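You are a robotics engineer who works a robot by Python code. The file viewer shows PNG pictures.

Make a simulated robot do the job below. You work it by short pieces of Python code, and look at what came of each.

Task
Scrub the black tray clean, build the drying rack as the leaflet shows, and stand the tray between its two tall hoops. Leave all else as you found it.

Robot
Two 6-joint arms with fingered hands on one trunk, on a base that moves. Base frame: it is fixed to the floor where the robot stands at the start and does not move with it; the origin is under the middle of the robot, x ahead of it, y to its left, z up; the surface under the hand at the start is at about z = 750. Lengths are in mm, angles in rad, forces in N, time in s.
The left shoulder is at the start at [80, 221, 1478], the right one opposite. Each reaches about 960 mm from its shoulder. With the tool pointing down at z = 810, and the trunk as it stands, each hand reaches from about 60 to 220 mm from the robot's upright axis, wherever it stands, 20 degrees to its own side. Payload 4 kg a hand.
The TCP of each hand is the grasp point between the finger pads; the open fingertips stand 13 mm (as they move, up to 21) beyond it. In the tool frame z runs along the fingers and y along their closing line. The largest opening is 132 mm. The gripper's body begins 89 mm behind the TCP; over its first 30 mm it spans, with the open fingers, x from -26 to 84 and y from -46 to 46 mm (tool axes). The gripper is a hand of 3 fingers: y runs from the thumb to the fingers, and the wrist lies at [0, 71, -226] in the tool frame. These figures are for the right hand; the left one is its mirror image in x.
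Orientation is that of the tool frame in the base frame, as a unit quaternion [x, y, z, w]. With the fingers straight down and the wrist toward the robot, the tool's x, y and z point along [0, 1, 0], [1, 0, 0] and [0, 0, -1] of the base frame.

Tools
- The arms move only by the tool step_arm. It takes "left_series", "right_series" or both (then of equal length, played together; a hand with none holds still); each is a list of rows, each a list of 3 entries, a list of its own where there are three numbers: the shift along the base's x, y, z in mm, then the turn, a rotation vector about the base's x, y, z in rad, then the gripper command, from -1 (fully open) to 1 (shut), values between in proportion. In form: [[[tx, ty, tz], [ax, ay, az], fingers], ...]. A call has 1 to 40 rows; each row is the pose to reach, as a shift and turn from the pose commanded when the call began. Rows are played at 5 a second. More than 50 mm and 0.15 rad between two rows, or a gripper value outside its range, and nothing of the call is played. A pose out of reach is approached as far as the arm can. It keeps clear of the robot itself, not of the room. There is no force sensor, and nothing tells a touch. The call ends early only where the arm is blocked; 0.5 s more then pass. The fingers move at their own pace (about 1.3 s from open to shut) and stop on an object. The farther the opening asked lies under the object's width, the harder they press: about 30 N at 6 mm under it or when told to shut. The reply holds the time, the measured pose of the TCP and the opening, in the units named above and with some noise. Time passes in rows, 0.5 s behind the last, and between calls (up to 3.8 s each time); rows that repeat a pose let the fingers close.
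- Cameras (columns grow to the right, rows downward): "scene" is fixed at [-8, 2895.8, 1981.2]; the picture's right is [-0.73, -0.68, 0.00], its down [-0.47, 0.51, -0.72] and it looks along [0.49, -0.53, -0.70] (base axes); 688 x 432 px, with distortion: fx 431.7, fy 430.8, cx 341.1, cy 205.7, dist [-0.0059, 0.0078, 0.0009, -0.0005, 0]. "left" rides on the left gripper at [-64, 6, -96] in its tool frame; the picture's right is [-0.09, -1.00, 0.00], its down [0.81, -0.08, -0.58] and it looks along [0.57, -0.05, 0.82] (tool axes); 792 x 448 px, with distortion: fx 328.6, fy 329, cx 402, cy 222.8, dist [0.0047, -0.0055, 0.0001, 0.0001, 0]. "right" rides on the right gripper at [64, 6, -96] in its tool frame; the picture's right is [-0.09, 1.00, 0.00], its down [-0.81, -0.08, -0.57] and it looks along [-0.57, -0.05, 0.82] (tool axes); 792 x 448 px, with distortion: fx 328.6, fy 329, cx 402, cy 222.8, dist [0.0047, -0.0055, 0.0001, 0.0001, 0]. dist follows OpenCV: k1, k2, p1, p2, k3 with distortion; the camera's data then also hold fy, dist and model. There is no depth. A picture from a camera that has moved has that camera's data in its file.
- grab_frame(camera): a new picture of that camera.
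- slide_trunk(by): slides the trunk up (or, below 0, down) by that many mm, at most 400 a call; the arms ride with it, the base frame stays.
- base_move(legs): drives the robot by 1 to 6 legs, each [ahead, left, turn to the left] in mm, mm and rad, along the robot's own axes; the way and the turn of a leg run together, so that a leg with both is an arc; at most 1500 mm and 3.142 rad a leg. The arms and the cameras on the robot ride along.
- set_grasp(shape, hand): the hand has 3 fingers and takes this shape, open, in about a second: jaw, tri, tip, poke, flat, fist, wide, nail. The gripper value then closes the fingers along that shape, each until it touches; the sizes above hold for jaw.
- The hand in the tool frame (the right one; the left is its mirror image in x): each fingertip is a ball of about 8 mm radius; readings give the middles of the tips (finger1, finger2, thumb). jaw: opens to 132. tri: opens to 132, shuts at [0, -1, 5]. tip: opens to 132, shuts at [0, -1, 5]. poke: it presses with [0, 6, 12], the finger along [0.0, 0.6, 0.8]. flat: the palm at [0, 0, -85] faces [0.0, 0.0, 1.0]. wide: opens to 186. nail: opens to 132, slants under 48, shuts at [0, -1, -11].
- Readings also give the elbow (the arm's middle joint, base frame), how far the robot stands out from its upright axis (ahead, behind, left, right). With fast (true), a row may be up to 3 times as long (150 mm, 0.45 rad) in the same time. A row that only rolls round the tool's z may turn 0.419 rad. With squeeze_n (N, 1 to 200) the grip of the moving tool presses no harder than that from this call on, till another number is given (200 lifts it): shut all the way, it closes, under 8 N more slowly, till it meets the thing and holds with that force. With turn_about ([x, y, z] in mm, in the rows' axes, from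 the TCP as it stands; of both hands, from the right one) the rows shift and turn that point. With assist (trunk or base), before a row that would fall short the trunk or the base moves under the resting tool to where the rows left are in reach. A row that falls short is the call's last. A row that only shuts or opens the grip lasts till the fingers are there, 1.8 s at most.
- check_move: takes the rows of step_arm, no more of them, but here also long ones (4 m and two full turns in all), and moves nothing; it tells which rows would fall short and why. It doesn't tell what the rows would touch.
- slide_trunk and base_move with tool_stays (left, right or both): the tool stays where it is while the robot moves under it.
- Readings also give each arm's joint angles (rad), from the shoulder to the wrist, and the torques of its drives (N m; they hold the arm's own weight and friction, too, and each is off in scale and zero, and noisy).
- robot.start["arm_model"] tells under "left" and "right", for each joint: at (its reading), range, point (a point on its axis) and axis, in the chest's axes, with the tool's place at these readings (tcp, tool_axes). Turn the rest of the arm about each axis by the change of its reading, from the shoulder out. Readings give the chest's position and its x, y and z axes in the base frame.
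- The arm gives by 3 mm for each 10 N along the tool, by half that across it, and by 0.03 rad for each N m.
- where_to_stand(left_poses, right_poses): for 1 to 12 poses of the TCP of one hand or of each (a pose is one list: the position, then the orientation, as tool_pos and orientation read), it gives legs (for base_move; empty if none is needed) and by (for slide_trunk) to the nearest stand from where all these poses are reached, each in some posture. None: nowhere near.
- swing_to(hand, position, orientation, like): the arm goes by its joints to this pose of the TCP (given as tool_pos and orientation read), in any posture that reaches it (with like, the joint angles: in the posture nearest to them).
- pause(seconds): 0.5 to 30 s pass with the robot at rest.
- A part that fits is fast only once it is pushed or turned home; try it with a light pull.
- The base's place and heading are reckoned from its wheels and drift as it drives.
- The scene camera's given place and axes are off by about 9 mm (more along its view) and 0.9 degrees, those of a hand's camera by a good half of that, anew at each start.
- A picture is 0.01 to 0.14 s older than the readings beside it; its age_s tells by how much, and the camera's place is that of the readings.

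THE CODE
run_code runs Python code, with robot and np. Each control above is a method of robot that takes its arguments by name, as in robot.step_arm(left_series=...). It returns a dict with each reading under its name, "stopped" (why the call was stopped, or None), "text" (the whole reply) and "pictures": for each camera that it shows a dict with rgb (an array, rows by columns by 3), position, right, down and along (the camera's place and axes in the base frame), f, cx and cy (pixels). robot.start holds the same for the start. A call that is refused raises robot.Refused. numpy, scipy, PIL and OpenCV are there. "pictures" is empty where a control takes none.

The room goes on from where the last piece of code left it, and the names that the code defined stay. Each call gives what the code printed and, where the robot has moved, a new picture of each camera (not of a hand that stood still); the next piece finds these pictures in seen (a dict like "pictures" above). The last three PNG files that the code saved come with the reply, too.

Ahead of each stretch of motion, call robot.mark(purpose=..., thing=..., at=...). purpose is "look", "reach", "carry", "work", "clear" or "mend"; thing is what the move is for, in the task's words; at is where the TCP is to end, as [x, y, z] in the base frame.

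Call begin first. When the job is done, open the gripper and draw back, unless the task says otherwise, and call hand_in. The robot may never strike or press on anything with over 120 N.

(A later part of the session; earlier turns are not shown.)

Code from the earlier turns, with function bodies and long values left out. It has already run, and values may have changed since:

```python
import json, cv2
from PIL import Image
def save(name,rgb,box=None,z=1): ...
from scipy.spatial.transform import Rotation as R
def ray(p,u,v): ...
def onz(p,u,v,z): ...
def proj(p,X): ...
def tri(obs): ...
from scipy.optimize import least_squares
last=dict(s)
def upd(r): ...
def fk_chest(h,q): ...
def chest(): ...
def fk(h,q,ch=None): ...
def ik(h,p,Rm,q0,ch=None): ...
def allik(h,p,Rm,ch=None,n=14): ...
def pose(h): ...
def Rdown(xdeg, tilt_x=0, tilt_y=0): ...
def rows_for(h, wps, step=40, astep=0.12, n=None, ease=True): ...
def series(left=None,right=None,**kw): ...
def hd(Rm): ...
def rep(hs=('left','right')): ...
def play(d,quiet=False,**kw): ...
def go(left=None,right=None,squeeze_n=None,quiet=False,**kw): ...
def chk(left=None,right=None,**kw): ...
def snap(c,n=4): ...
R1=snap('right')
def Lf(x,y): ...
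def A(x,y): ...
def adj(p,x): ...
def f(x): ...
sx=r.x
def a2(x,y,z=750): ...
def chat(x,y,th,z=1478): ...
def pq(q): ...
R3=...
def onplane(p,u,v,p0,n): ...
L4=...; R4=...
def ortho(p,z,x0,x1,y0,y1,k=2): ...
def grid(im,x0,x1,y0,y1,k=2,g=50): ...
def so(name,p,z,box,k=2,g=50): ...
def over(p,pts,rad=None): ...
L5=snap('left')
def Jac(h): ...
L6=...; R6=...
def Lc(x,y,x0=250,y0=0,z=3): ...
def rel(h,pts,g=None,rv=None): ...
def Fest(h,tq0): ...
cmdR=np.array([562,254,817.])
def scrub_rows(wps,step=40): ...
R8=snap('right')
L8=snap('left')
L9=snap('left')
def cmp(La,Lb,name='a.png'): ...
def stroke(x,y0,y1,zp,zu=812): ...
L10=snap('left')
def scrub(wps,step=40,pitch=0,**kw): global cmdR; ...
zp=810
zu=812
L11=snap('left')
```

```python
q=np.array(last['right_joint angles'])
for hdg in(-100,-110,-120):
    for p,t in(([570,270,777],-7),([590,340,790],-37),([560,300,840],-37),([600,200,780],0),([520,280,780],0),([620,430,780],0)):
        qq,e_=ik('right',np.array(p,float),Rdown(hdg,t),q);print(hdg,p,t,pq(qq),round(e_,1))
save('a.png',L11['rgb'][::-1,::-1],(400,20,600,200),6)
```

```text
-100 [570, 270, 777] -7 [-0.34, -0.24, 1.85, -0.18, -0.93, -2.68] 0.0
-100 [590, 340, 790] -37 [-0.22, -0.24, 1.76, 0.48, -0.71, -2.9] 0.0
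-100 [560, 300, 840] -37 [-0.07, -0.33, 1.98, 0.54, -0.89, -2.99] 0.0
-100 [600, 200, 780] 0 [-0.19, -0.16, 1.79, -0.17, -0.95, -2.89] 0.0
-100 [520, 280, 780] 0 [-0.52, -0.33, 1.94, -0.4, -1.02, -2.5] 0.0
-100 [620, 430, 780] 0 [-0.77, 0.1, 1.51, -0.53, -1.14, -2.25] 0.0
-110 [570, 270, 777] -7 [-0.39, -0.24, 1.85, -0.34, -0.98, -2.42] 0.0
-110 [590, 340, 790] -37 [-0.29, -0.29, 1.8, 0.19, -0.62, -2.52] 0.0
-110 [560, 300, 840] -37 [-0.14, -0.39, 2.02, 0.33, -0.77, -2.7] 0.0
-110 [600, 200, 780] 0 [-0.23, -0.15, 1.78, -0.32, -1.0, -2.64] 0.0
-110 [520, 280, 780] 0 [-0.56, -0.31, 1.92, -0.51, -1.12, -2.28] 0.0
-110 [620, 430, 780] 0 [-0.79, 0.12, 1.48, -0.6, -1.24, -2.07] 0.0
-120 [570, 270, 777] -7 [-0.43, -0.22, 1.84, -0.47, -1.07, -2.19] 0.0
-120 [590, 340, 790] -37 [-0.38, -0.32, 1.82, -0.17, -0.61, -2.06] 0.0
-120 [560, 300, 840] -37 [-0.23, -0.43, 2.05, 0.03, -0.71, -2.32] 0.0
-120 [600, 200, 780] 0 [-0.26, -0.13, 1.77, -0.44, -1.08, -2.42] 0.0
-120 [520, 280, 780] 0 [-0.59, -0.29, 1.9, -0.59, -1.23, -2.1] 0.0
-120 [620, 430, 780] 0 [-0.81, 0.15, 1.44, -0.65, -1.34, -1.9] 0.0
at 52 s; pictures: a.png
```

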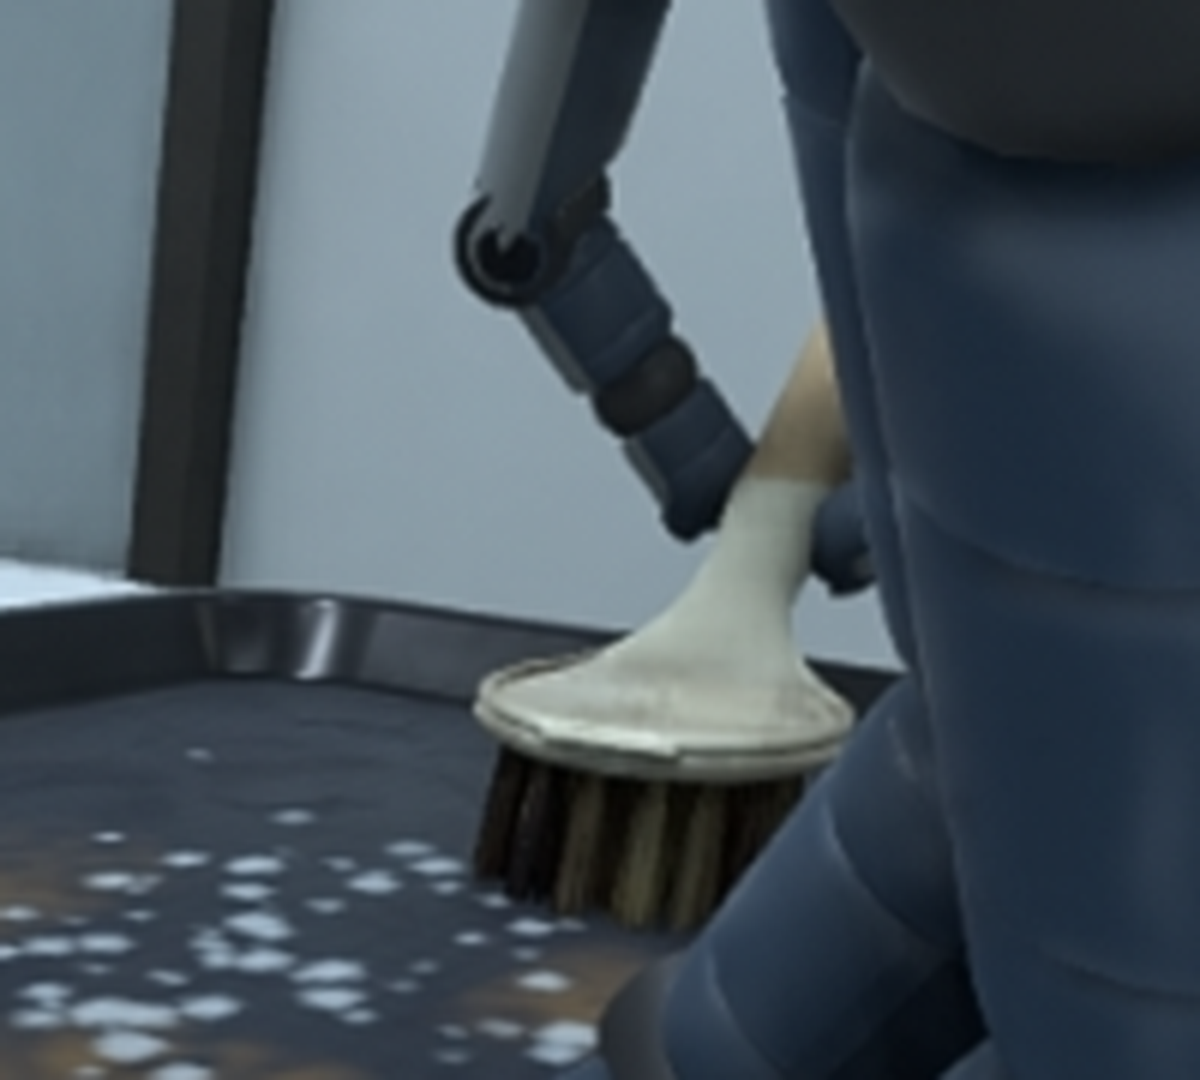

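```python
robot.mark(purpose='mend',thing='brush',at=[570,265,777])
RW=[([545,215,818],Rdown(-99,22)),([562,250,795],Rdown(-104,2)),([570,265,778],Rdown(-106,-9))]
dd=series(right=RW,step=25); t=robot.check_move(**dd)['text']; print(t)
if t.startswith('every'):
    play(dd); R12=snap('right');L12=snap('left')
    save('a.png',L12['rgb'][::-1,::-1],(350,20,650,220),4)
```

```text
every row is in reach
right fingertips at the last pose, as now bent (base frame): [[554.0, 260.0, 771.0], [562.0, 282.0, 775.0], [585.0, 263.0, 774.0]]
right [570.3 265.8 776.9] head -105.9 z [0.048, 0.141, -0.989] gap 14.4 q [-0.335, -0.26, 0.0, 1.866, -0.229, -0.92, -2.56] tq [0.12, 5.66, 0.31, 11.68, -0.09, 0.59, -0.26]
at 54 s; pictures: scene, right, a.png
```

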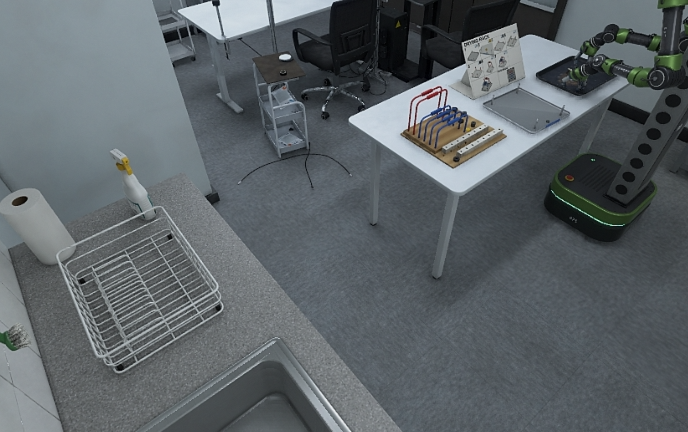

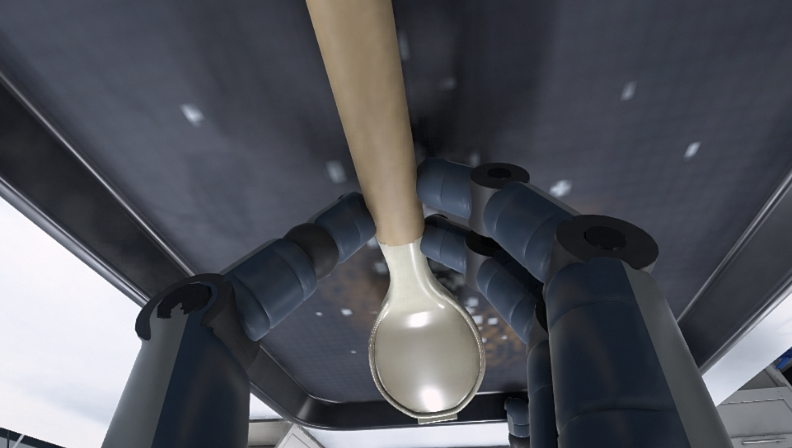

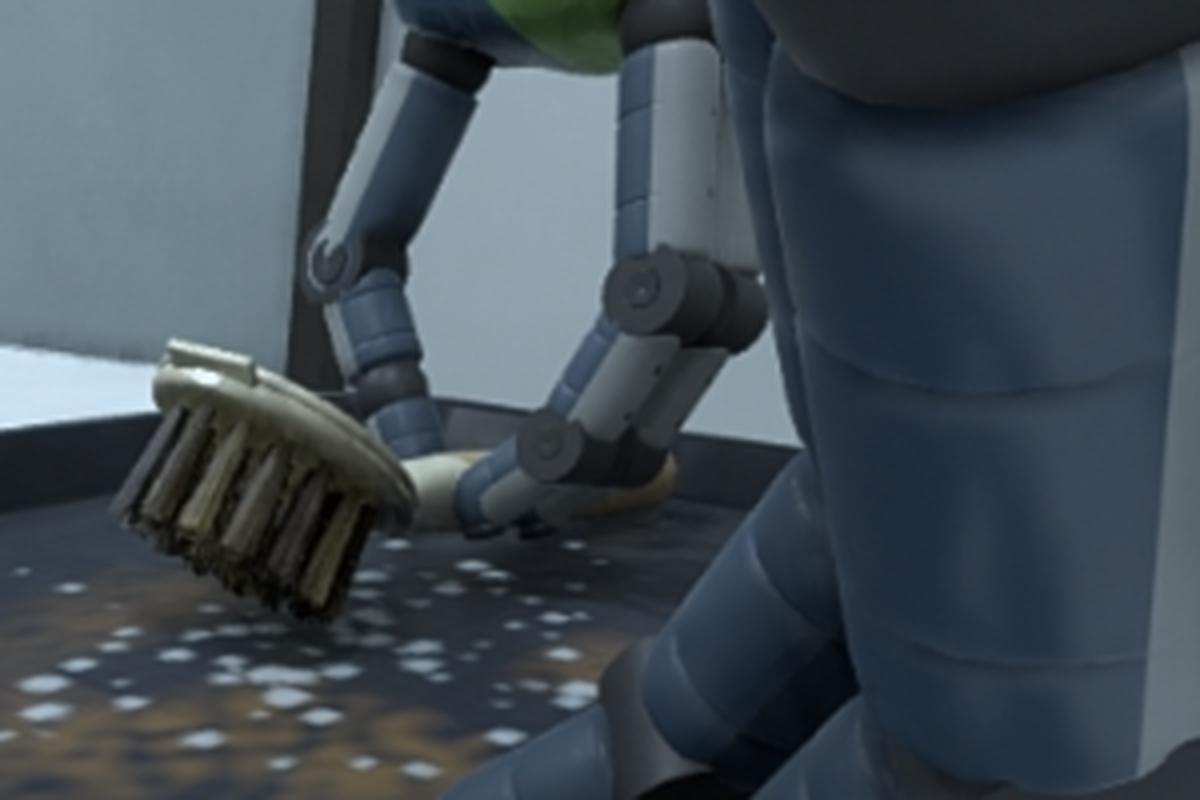

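```python
Rh=Rdown(-103,-33); hc=np.array([584,338,792.])
RW=[([570,265,774.5],None,1),([570,265,775],None,.55),([572,270,785],Rdown(-105,-12),.1),(hc-Rh[:,2]*28,Rh,-.25)]
dd=series(right=RW,step=20); t=robot.check_move(**dd)['text']; print(t,[r[2] for r in dd['right_series']])
if t.startswith('every'):
    play(rel('right',[[0,0,-2.5],[0,0,-2.5],[0,0,-2.5]],g=[1,.7,.4]),quiet=True)
    go(right=RW[2:],step=20); R13=snap('right');L13=snap('left')
    save('a.png',L13['rgb'][::-1,::-1],(350,20,650,220),4)
```

```text
every row is in reach
right fingertips at the last pose, as now bent (base frame): [[566.0, 319.0, 806.0], [571.0, 339.0, 818.0], [596.0, 322.0, 813.0]] [0.9516103738386027, 0.17225222087415176, 0.005877993955707289, -0.09856200357723452, -0.20300200111017616, -0.25]
right [579.7 322.7 816.4] head -103.0 z [0.12, 0.532, -0.838] gap 81.1 q [-0.211, -0.293, 0.0, 1.906, 0.325, -0.789, -2.777] tq [-0.28, 4.94, 0.42, 10.63, 0.21, 0.6, -0.18]
at 57 s; pictures: scene, right, a.png
```

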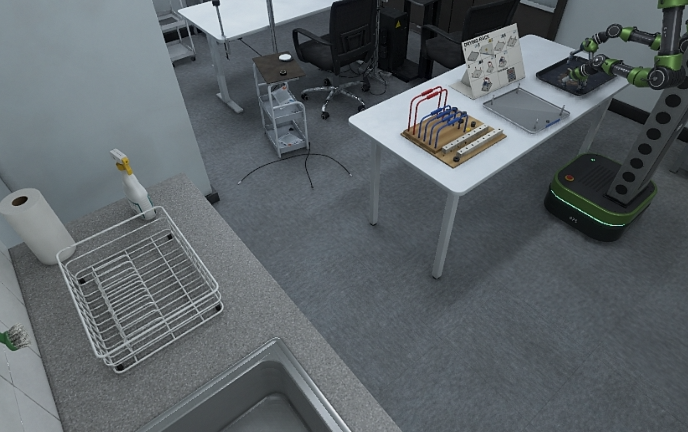

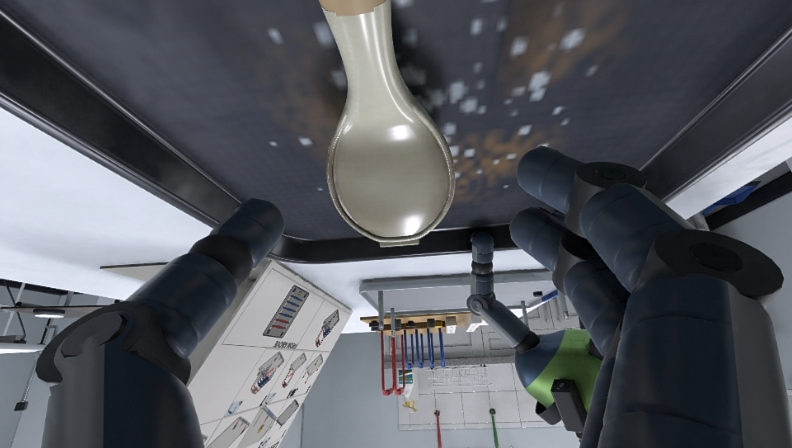

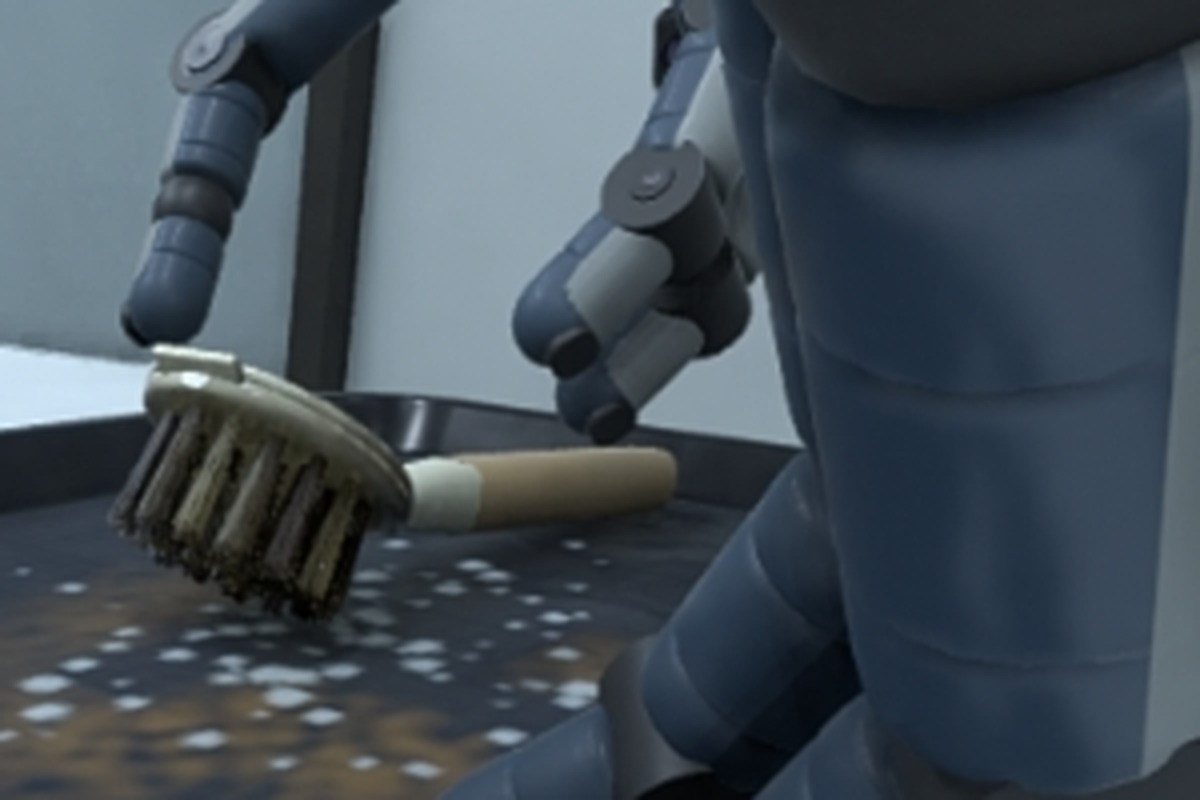

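```python
a,_=tri([(R3,337,293),(R4,368,289)]);b,_=tri([(R3,402,296),(R4,459,287)]);print(a,b,np.linalg.norm(a-b))
Wd=np.linalg.norm(a-b)
o,d1=ray(R13,328,175);_,d2=ray(R13,455,175)
dist=Wd/np.linalg.norm(d1-d2);C=o+dist*(d1+d2)/2;print(C,R13['tR'].T@(C-R13['tp']))
for uv in((400,241),(358,12)):
    X=onplane(R13,*uv,C,np.array([0.1,.59,-.8])) ; print(X,R13['tR'].T@(X-R13['tp']))
print(onz(R13,358,14,782))
print(tri([(R13,400,243),(L13,*Lc(195,355,350,20,4))]))
```

```text
[834.85 350.61 796.2 ] [786.95 374.77 788.94] 54.136103719086755
[587.91 336.54 790.65] [ 1.2  -4.96 29.93]
[593.93 363.33 811.17] [-33.01  -4.79  27.72]
[582.03 289.35 755.12] [60.23 -9.85 33.89]
[574.31 272.34 782.  ]
(array([592.14, 365.17, 806.35]), [np.float64(5.625578262665496), np.float64(5.625578262665665)])
at 57 s; pictures: none, as the robot has not moved
```

```python
dv=R13['tR']@[1,-4.5,28]
robot.mark(purpose='mend',thing='brush',at=list(R13['tp']+dv))
play(rel('right',[dv*.5,dv,dv],g=[-.2,-.1,1]),squeeze_n=200)
print(last['right_fingertips'])
R14=snap('right');L14=snap('left')
save('a.png',L14['rgb'][::-1,::-1],(350,20,650,220),4)
```

```text
right [586.4 336.2 791.4] head -103.1 z [0.121, 0.535, -0.836] gap 29.9 q [-0.257, -0.265, 0.0, 1.815, 0.298, -0.714, -2.74] tq [-0.81, 4.82, 0.24, 9.75, 0.07, 0.35, -0.22]
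[[12.4, 14.3, 0.0], [-12.7, 17.3, 1.6], [-0.5, -9.3, -4.2]]
at 59 s; pictures: scene, right, a.png
```

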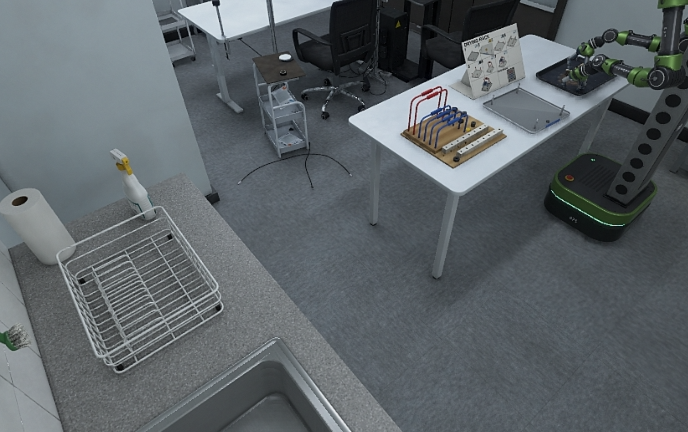

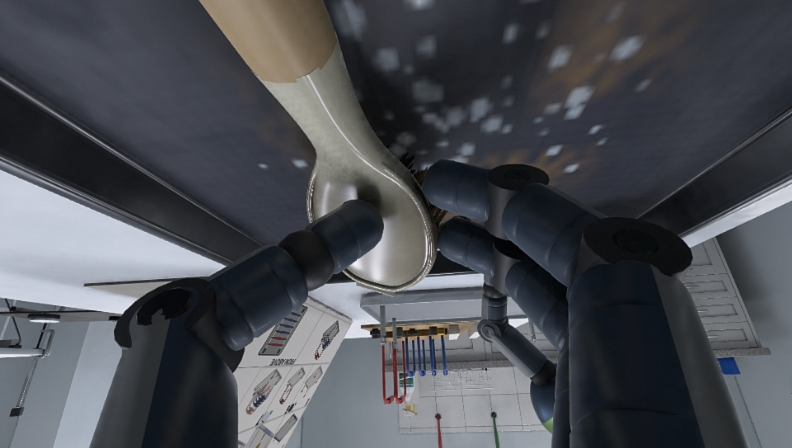

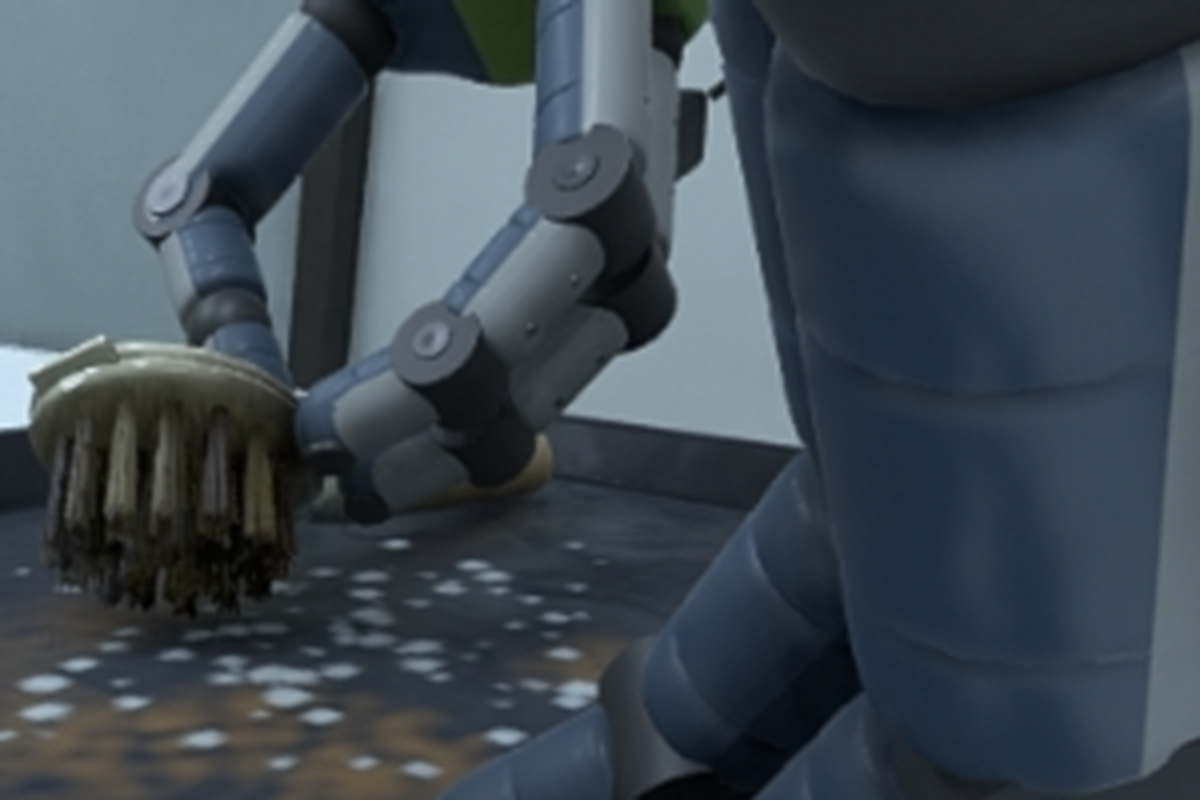

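```python
play(rel('right',[[0,0,0]]*3,g=[.4,.1,-.25]))
R15=snap('right');L15=snap('left')
save('a.png',L15['rgb'][::-1,::-1],(330,20,630,220),4)
```

```text
right [586.8 335.  791.9] head -103.1 z [0.121, 0.532, -0.838] gap 82.0 q [-0.257, -0.265, 0.0, 1.813, 0.298, -0.714, -2.74] tq [-0.69, 6.12, 0.41, 10.85, 0.15, 0.59, -0.13]
at 61 s; pictures: scene, right, a.png
```

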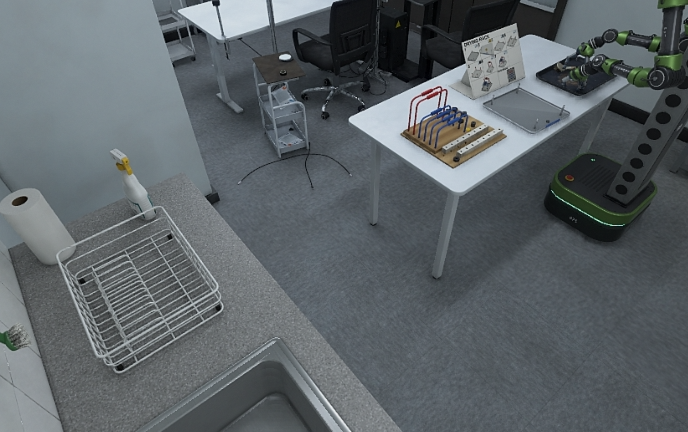

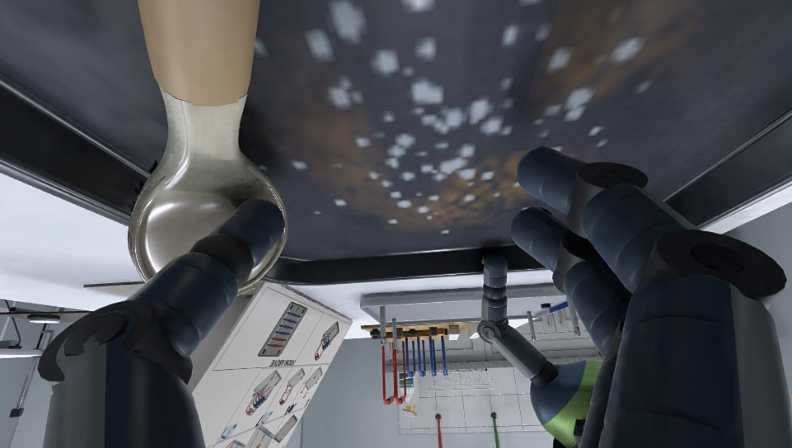

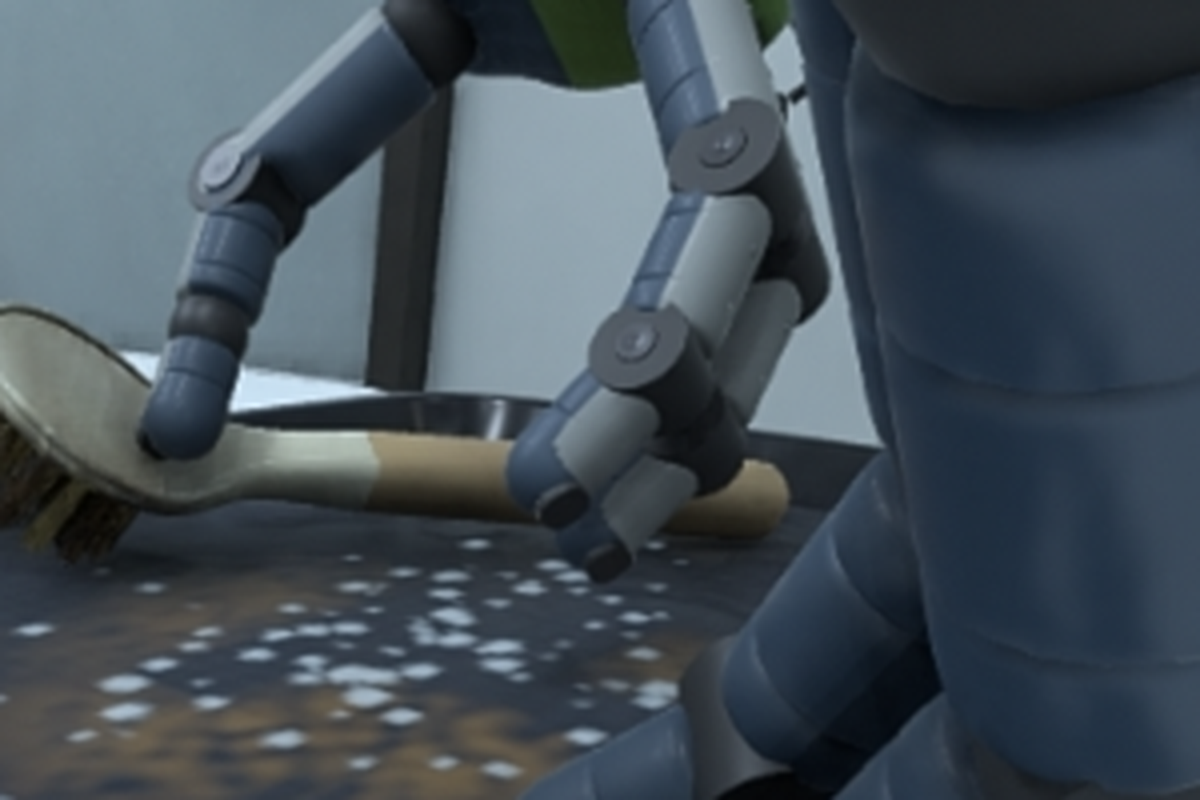

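```python
from scipy import ndimage as ndi
def flecks(p):
    im=p['rgb'].astype(float); b=im[...,2]
    bg=ndi.grey_opening(ndi.gaussian_filter(b,.6),size=(27,27)); t=ndi.gaussian_filter(b,.7)-bg
    lab,n=ndi.label(t>38); out=[]
    for i,sl in enumerate(ndi.find_objects(lab)):
        m=lab[sl]==i+1
        if m.sum()<3 or m.sum()>700 or t[sl][m].max()<48: continue
        w=(t[sl]-30)*m; yy,xx=np.mgrid[sl]; u=(w*xx).sum()/w.sum(); v=(w*yy).sum()/w.sum()
        if u<8 or u>783 or v<6 or v>441: continue
        o,d=ray(p,u,v)
        if d[2]>-.2: continue
        X=onz(p,u,v,753 if p['cam']=='right' else 747)
        if 470<X[0]<665 and 200<X[1]<460 and bg[int(v),int(u)]<110: out.append((u,v,X[0],X[1],m.sum()))
    return np.array(out)
FS=dict(L4=L4,L5=L5,L6=L6,R3=R3,R4=R4,R6=R6,R8=R8,R12=R12,R13=R13,R15=R15,R1=R1)
FL={k:flecks(v) for k,v in FS.items()}
import matplotlib; matplotlib.use('Agg'); import matplotlib.pyplot as plt
plt.figure(figsize=(14,11))
for k,f in FL.items():
    if len(f): plt.scatter(-f[:,3],f[:,2],label=k,marker='x' if k[0]=='L' else 'o',s=25)
for i,f in enumerate(FL['L4']): plt.text(-f[3],f[2],str(i))
plt.legend();plt.axis('equal');plt.tight_layout();plt.savefig('a.png',dpi=100);plt.close()
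```

```text
Traceback (most recent call last):
  File "code32", line 18, in <module>
    import matplotlib; matplotlib.use('Agg'); import matplotlib.pyplot as plt
    ^^^^^^^^^^^^^^^^^
ModuleNotFoundError: No module named 'matplotlib'
at 61 s; pictures: none, as the robot has not moved
```

```python
from scipy.spatial import cKDTree
print({k:len(v) for k,v in FL.items()})
ref=FL['L4'][:,2:4]; T=cKDTree(ref)
tracks={i:[] for i in range(len(ref))}
for k,f in FL.items():
    if len(f)<4: continue
    P=f[:,2:4];best=None
    for dx in np.arange(-20,21,2.):
        for dy in np.arange(-24,25,2.):
            sc_=np.exp(-(T.query(P+[dx,dy])[0]/3)**2).sum()
            if best is None or sc_>best[0]: best=(sc_,dx,dy)
    Q=P+best[1:]
    for it in range(8):
        dd_,ii=T.query(Q);m=dd_<(4.5 if it<4 else 2.8)
        if m.sum()<5: break
        Aa=np.c_[P[m],np.ones(m.sum())];Q=np.c_[P,np.ones(len(P))]@np.linalg.lstsq(Aa,ref[ii[m]],rcond=None)[0]
    dd_,ii=T.query(Q);m=dd_<2.2
    print(k,np.round(best,1),m.sum(),len(P))
    if m.sum()>=5:
        for j in np.where(m)[0]: tracks[ii[j]].append((FS[k],f[j,0],f[j,1]))
tracks=[t for t in tracks.values() if len(t)>=3];print(len(tracks))
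for nm,p in(('a',L4),('b',L5)):
    Image.fromarray(over(p,[p['tp']+p['tR']@t for t in p['tips']],8)[200:600,250:1300]).save(nm+'.png')
```

```text
{'L4': 54, 'L5': 45, 'L6': 38, 'R3': 39, 'R4': 11, 'R6': 35, 'R8': 19, 'R12': 29, 'R13': 33, 'R15': 49, 'R1': 20}
L4 [54.  0.  0.] 54 54
L5 [38.  0.  0.] 40 45
L6 [34.  0. -2.] 37 38
R3 [ 20.2   2.  -12. ] 27 39
R4 [  5.8   8.  -16. ] 10 11
R6 [ 18.5  -4.  -12. ] 29 35
R8 [  6.7  -6.  -14. ] 9 19
R12 [  4.8  -4.  -20. ] 8 29
R13 [ 10.2  -2.  -12. ] 22 33
R15 [ 11.3  -4.  -10. ] 34 49
R1 [ 15.7  -6.  -12. ] 18 20
52
at 61 s; pictures: a.png, b.png
```

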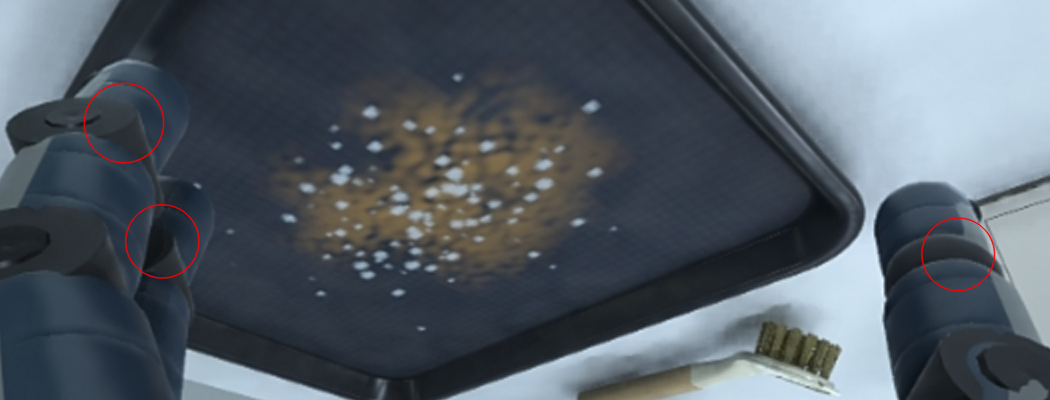

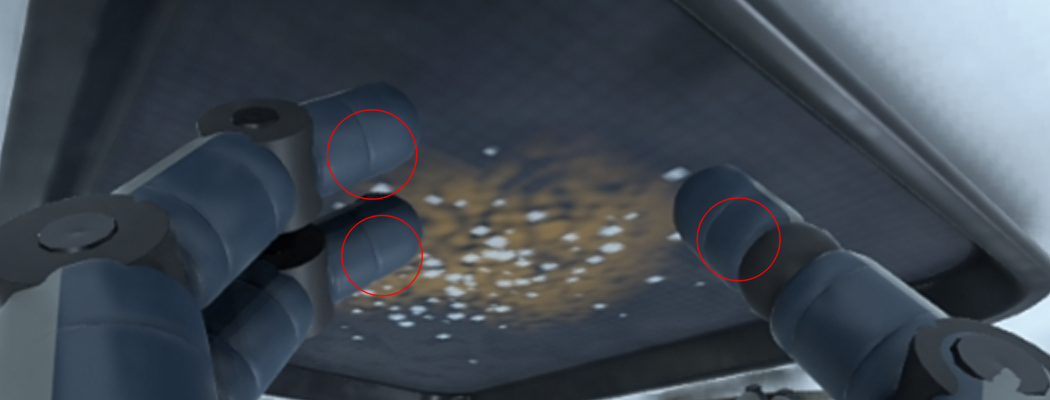

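```python
from scipy.sparse import lil_matrix
CAL={'left':np.zeros(6),'right':np.zeros(6)}
def cor(p,x=None,dx=None):
    if p['cam']=='scene': return adj(p,sx)
    if p.get('corrected'): p=p['raw']
    x=CAL[p['cam']] if x is None else x
    Rc=np.stack([p['right'],p['down'],p['along']],1);U,_,Vt=np.linalg.svd(Rc);Rc=U@Vt
    pos=p['position']+Rc@x[3:];Rn=Rc@R.from_rotvec(x[:3]).as_matrix()
    if dx is not None:
        Rd=R.from_rotvec(dx[:3]).as_matrix();pos=p['tp']+dx[3:]+Rd@(pos-p['tp']);Rn=Rd@Rn
    q=dict(p);q.update(position=pos,right=Rn[:,0],down=Rn[:,1],along=Rn[:,2],corrected=True,raw=p);return q
def pj(p,P):
    c=np.atleast_2d(P)-p['position']; zc=c@p['along']; a=c@p['right']/zc; b=c@p['down']/zc
    r2=a*a+b*b;k1,k2,p1,p2,_=p['dist'];rad=1+k1*r2+k2*r2*r2
    return np.stack([p['f']*(a*rad+2*p1*a*b+p2*(r2+2*a*a))+p['cx'],p['fy']*(b*rad+p1*(r2+2*b*b)+2*p2*a*b)+p['cy']],1)
tipobs=[(L5,[(313.3,162.8),(316.8,215.8),(481.8,203.3)]),(L4,[(198.8,148.8),(213.8,206.8),(582.3,209.3)]),
 (R4,[(485.3,173.3),(482.3,229.8),(311.8,214.8)]),(R3,[(614,160),(597,221),(199,223)]),(R13,[(539,168),(530,227),(264,219)])]
def BA(tracks,zfix=None,groups=None,sp=.5,verbose=True,sig=.5):
    # tracks: list of lists of (shot,u,v); zfix: dict track->(z,sigma); groups: dict shot id->group (own base offset)
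    raw=lambda p:p.get('raw',p)
    sh={}; 
    for t in tracks:
        for o in t: sh[o[0]['id']]=raw(o[0])
    ids=sorted(sh);ns=len(ids);groups=groups or {};gs=sorted(set(groups.values()));zfix=zfix or {}
    X0=np.array([tri([(cor(o[0]),o[1],o[2]) for o in t])[0] for t in tracks])
    ob={i:[(k,o[1],o[2]) for k,t in enumerate(tracks) for o in t if o[0]['id']==i] for i in ids};ob={i:np.array(v) for i,v in ob.items()}
    n0=12+6*ns+3*len(gs)
    def f(x):
        c={'left':x[:6]*[1e-3,1e-3,1e-3,1,1,1],'right':x[6:12]*[1e-3,1e-3,1e-3,1,1,1]};X=x[n0:].reshape(-1,3);out=[]
        for j,i in enumerate(ids):
            dx=x[12+6*j:18+6*j]*[1e-3,1e-3,1e-3,1,1,1]
            if i in groups:
                g=x[12+6*ns+3*gs.index(groups[i]):][:3];rr=sh[i]['tp']-[600,600,0];dx=dx+[0,0,g[2]*1e-3,g[0]-g[2]*1e-3*rr[1],g[1]+g[2]*1e-3*rr[0],0]
            e_=((pj(cor(sh[i],c[sh[i]['cam']],dx),X[ob[i][:,0].astype(int)])-ob[i][:,1:])/sig).ravel()
            out.append(e_/np.sqrt(1+(e_/3)**2)**.5)
        out.append(x[12:12+6*ns]/np.tile([2,2,2,sp,sp,sp],ns));out.append(x[12+6*ns:n0]/np.tile([15,15,20],len(gs)))
        out.append(x[:12]/np.tile([6,6,6,4,4,4],2))
        for p,uv in tipobs: out.append(((pj(cor(p,c[p['cam']]),p['tp']+p['tips']@p['tR'].T)-uv)/2.5).ravel())
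        out.append([(X[k,2]-z)/s_ for k,(z,s_) in zfix.items()])
        return np.concatenate(out)
    x0=np.r_[CAL['left']*[1e3,1e3,1e3,1,1,1],CAL['right']*[1e3,1e3,1e3,1,1,1],np.zeros(n0-12),X0.ravel()]
    r=least_squares(f,x0,max_nfev=15)
    cov=np.linalg.inv(r.jac.T@r.jac);sd=np.sqrt(np.diag(cov))
    if verbose:
        print('rms',np.sqrt(np.mean(r.fun**2)));print('left',r.x[:6],'sd',sd[:6]);print('right',r.x[6:12],'sd',sd[6:12])
        print('shots',{i:np.round(r.x[12+6*j:18+6*j],1).tolist() for j,i in enumerate(ids)},'groups',r.x[12+6*ns:n0])
        nt=6*len(tipobs);print('tips',np.round(r.fun[-nt-len(zfix):len(r.fun)-len(zfix)]*2.5,1).reshape(-1,6))
    CAL['left']=r.x[:6]*[1e-3,1e-3,1e-3,1,1,1];CAL['right']=r.x[6:12]*[1e-3,1e-3,1e-3,1,1,1]
    return r.x[n0:].reshape(-1,3),{i:r.x[12+6*j:18+6*j]*[1e-3,1e-3,1e-3,1,1,1] for j,i in enumerate(ids)}
import time;t0=time.time()
tr1=[[o for o in t if o[0]['id'] not in(R12['id'],R8['id'])] for t in tracks];tr1=[t for t in tr1 if len(t)>=4]
X,_=BA(tr1,groups={R1['id']:0});print(time.time()-t0,len(tr1),X[:,2].mean(),X[:,2].std())
```

```text
rms 0.5753126316978375
left [ 0.8  10.02  5.96  0.18  6.47 -9.25] sd [2.6  2.34 2.76 0.56 0.57 0.65]
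right [11.53 -4.41 -6.45  3.01  0.3   1.73] sd [2.67 1.69 1.69 0.38 0.43 0.46]
shots {4: [-0.4, -0.2, -0.0, -0.0, -0.0, -0.1], 6: [-0.5, 1.9, -0.1, -0.0, -0.6, 0.4], 8: [-0.5, -1.3, -0.3, 0.3, 0.0, -0.4], 9: [1.1, -0.0, -0.1, -0.3, 0.3, -0.2], 11: [-0.2, -0.4, 1.2, 0.2, -0.5, 0.2], 12: [-0.9, 0.2, 0.4, 0.3, -0.7, 0.2], 13: [-0.4, 0.0, -0.6, -0.1, -0.2, 0.5], 26: [0.0, -0.5, -0.8, -0.5, 1.3, -0.4], 30: [0.4, -0.1, 0.1, 0.2, 0.5, -0.3]} groups [-1.24 -2.22 -1.29]
tips [[-0.2  0.6  0.6 -3.7  1.5 -0.2]
 [-0.9  0.2  0.7 -1.2  2.4  0.3]
 [-2.  -1.7 -2.2 -0.9 -2.8  0.5]
 [ 4.9  1.1  3.5  2.2 -4.3  4. ]
 [ 0.8  0.4  2.6  2.   0.   3.4]]
11.862322568893433 42 756.1059696473951 0.1726491190590488
at 61 s; pictures: none, as the robot has not moved
```

```python
def crop(p,box,z,name,step=None):
    im=np.array(Image.fromarray(p['rgb']).crop(box).resize((int((box[2]-box[0])*z),int((box[3]-box[1])*z)),Image.LANCZOS))
    step=step or (20 if z<6 else 10)
    for u in range(int(np.ceil(box[0]/step))*step,box[2],step):
        x=int((u-box[0]+.5)*z);cv2.line(im,(x,0),(x,8),(255,0,0));cv2.putText(im,str(u),(x-14,22),0,.45,(255,0,0))
    for v in range(int(np.ceil(box[1]/step))*step,box[3],step):
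        y=int((v-box[1]+.5)*z);cv2.line(im,(0,y),(8,y),(255,0,0));cv2.putText(im,str(v),(10,y+4),0,.45,(255,0,0))
    if name: Image.fromarray(im).save(name)
    return im
crop(L15,(240,270,540,400),5,'a.png');crop(R15,(100,0,320,310),4,'b.png');crop(L13,(240,250,460,380),5,'c.png')
```

```text
at 61 s; pictures: a.png, b.png, c.png
```

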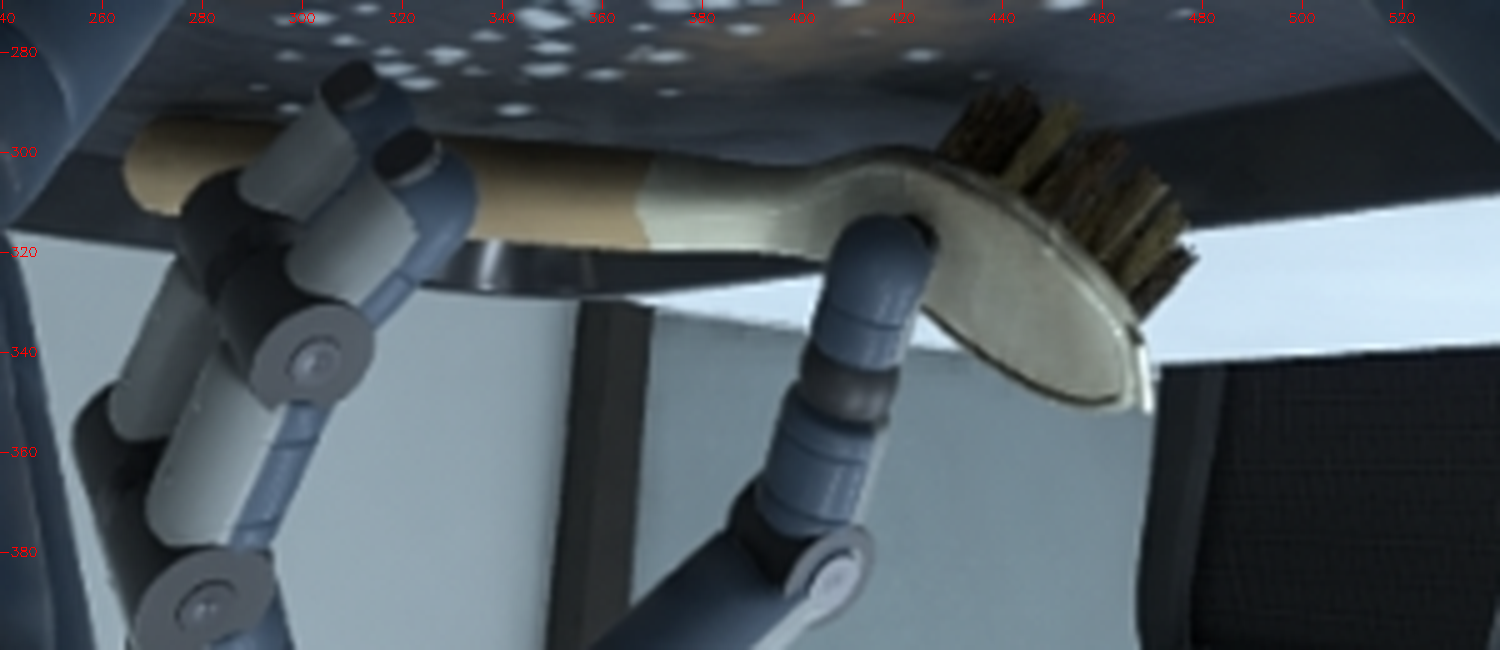

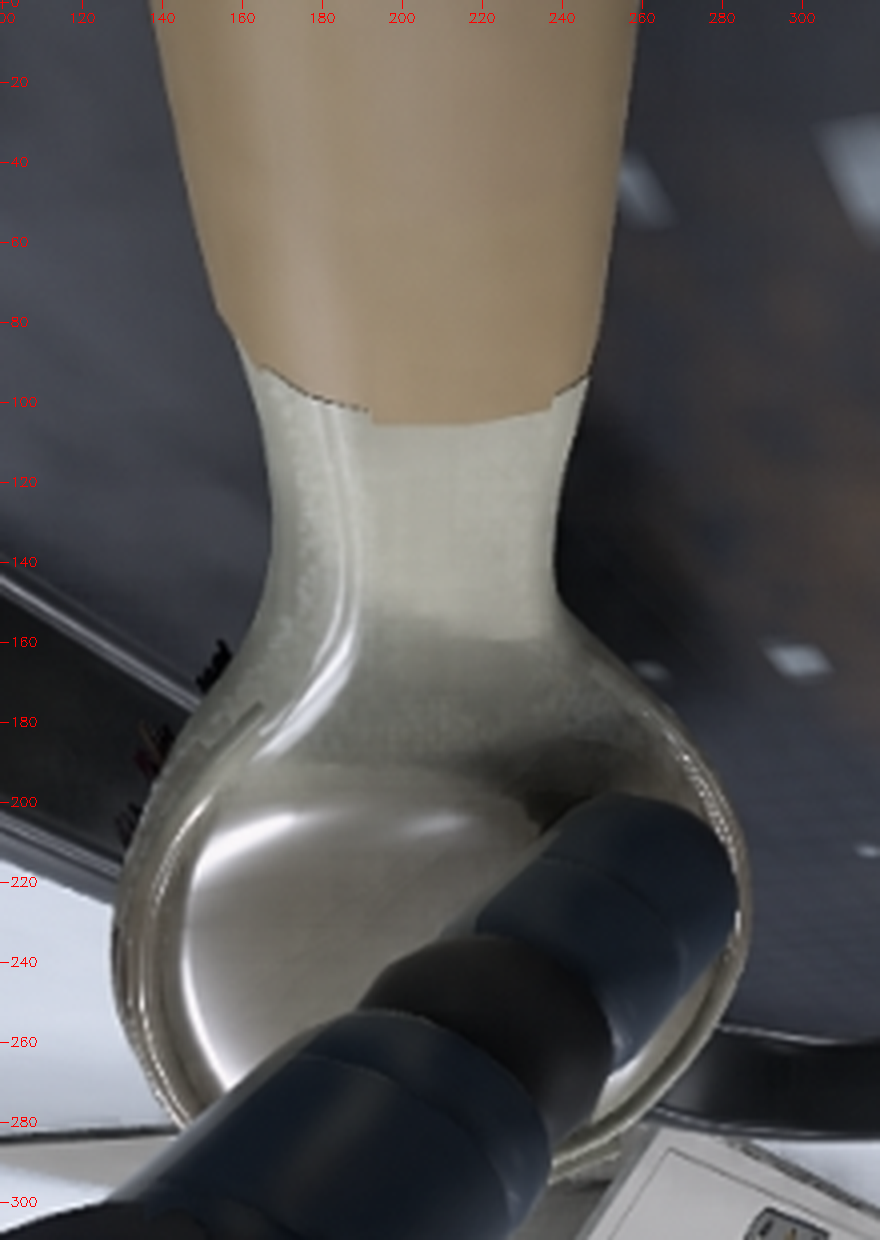

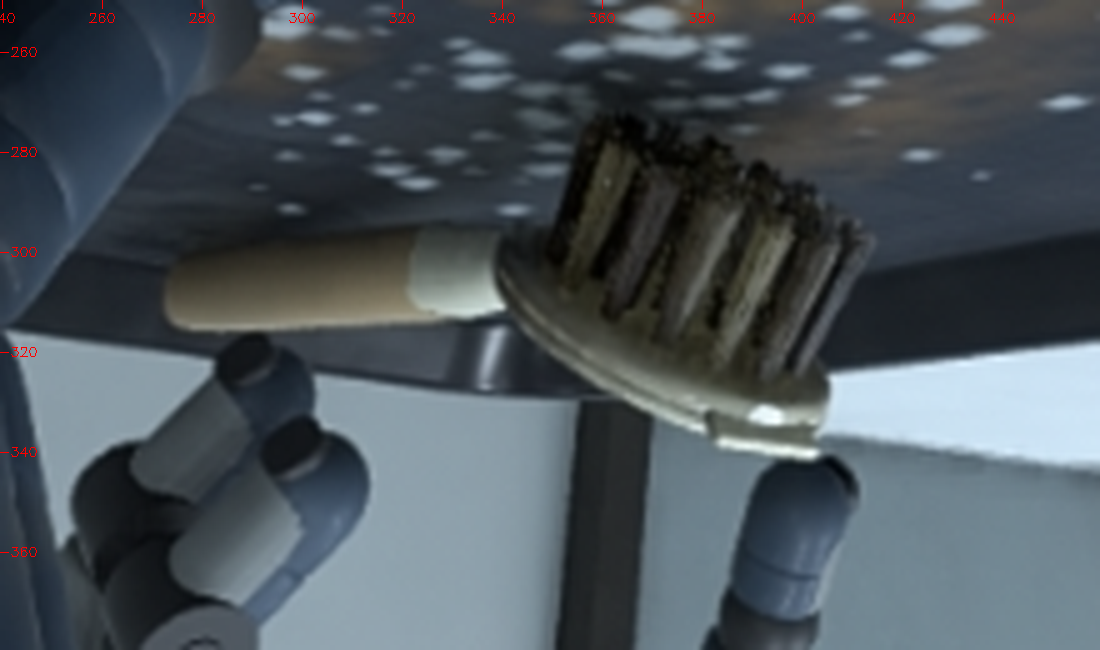

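```python
def fitcircle(views,c0,n0,r0,rs=3):
    def f(x):
        c=x[:3];n=np.array([x[3],x[4],1.]);n/=np.linalg.norm(n);u=np.cross(n,[1,0,0]);u/=np.linalg.norm(u);v=np.cross(n,u)
        a=np.linspace(0,2*np.pi,1440);P=c+x[5]*(np.outer(np.cos(a),u)+np.outer(np.sin(a),v));out=[]
        for p,uv in views:
            out+=list(cKDTree(pj(p,P)).query(uv)[0])
        return np.r_[out,(x[5]-r0)/rs]
    r=least_squares(f,np.r_[c0,n0[0]/n0[2],n0[1]/n0[2],r0],diff_step=1e-3,x_scale=[1,1,1,.03,.03,1]);n=np.array([r.x[3],r.x[4],1.])
    return r.x[:3],n/np.linalg.norm(n),r.x[5],np.sqrt(np.mean(r.fun**2))
cL,cR=cor(L15),cor(R15)
print(fitcircle([(cL,[(412,301),(420,299.5),(432,303),(444,310),(456,321),(465,333),(467,345),(462,351.5),(453,350.5),(441,344.5),(430,336.5),(424,331)]),(cR,[(128,240),(131,222),(140,198),(143,279),(132,258),(287,222),(284,205),(276,188),(284,245),(272,266),(255,284),(240,294)])],np.array([640,335,790.]),[-.5,-.4,.7],28))
print('junc',tri([(cR,204,92),(cL,369,310)]),'tab',tri([(cR,237,299),(cL,469,344)]))
print('end',onz(cL,272,302,765.5))
print('thumb',R15['tp']+R15['tR']@R15['tips'][2])
c13L,c13R=cor(L13),cor(R13)
print('before: tab',tri([(c13R,400,244),(c13L,393,338)]),'junc',tri([(c13R,358,8),(c13L,324,305)]))
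print(fitcircle([(c13L,[(339,302),(342,311),(350,319),(362,328),(375,333),(404,333),(405,327),(341,296)]),(c13R,[(328,175),(455,175),(333,148),(447,148),(337,210),(447,207),(360,236),(425,234)])],np.array([588,336,790.]),[-.1,-.6,.8],28))
```

```text
(array([656.75, 330.79, 790.39]), array([-0.77, -0.15,  0.62]), np.float64(28.777675866541966), np.float64(2.871339429808072))
junc (array([611.75, 278.34, 778.02]), [np.float64(2.190093964476378), np.float64(2.1900939644763815)]) tab (array([669.16, 356.61, 808.32]), [np.float64(1.0937359530471873), np.float64(1.0937359530474056)])
end [532.14 187.47 765.5 ]
thumb [636.08 325.34 788.46]
before: tab (array([591.94, 365.58, 810.21]), [np.float64(0.3775762904405595), np.float64(0.3775762904404065)]) junc (array([569.31, 273.03, 777.88]), [np.float64(3.262964383865926), np.float64(3.262964383865781)])
(array([587.16, 340.14, 791.71]), array([-0.13, -0.66,  0.74]), np.float64(27.969070445512074), np.float64(1.6782576977205288))
at 61 s; pictures: none, as the robot has not moved
```

```python
Rh=Rdown(-131,-38); hc=np.array([662,326,792.])
robot.mark(purpose='mend',thing='brush',at=list(hc))
RW=[([583,333,812],None,-.25),([610,322,826],Rdown(-115,-35),-.3),(hc-Rh[:,2]*36,Rh,-.3)]
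dd=series(right=RW,step=20); t=robot.check_move(**dd)['text']; print(t)
if t.startswith('every'):
    play(dd); R16=snap('right');L16=snap('left')
    crop(L16,(260,260,560,390),5,'a.png')
```

```text
every row is in reach
right fingertips at the last pose, as now bent (base frame): [[607.0, 338.0, 808.0], [619.0, 352.0, 823.0], [688.0, 280.0, 816.0]]
right [646.8 310.4 819.2] head -131.0 z [0.405, 0.472, -0.783] gap 86.0 q [-0.319, -0.23, 0.0, 1.831, -0.29, -0.709, -1.885] tq [-0.88, 7.83, 0.52, 10.57, -0.13, 0.54, -0.07]
at 63 s; pictures: scene, right, a.png
```

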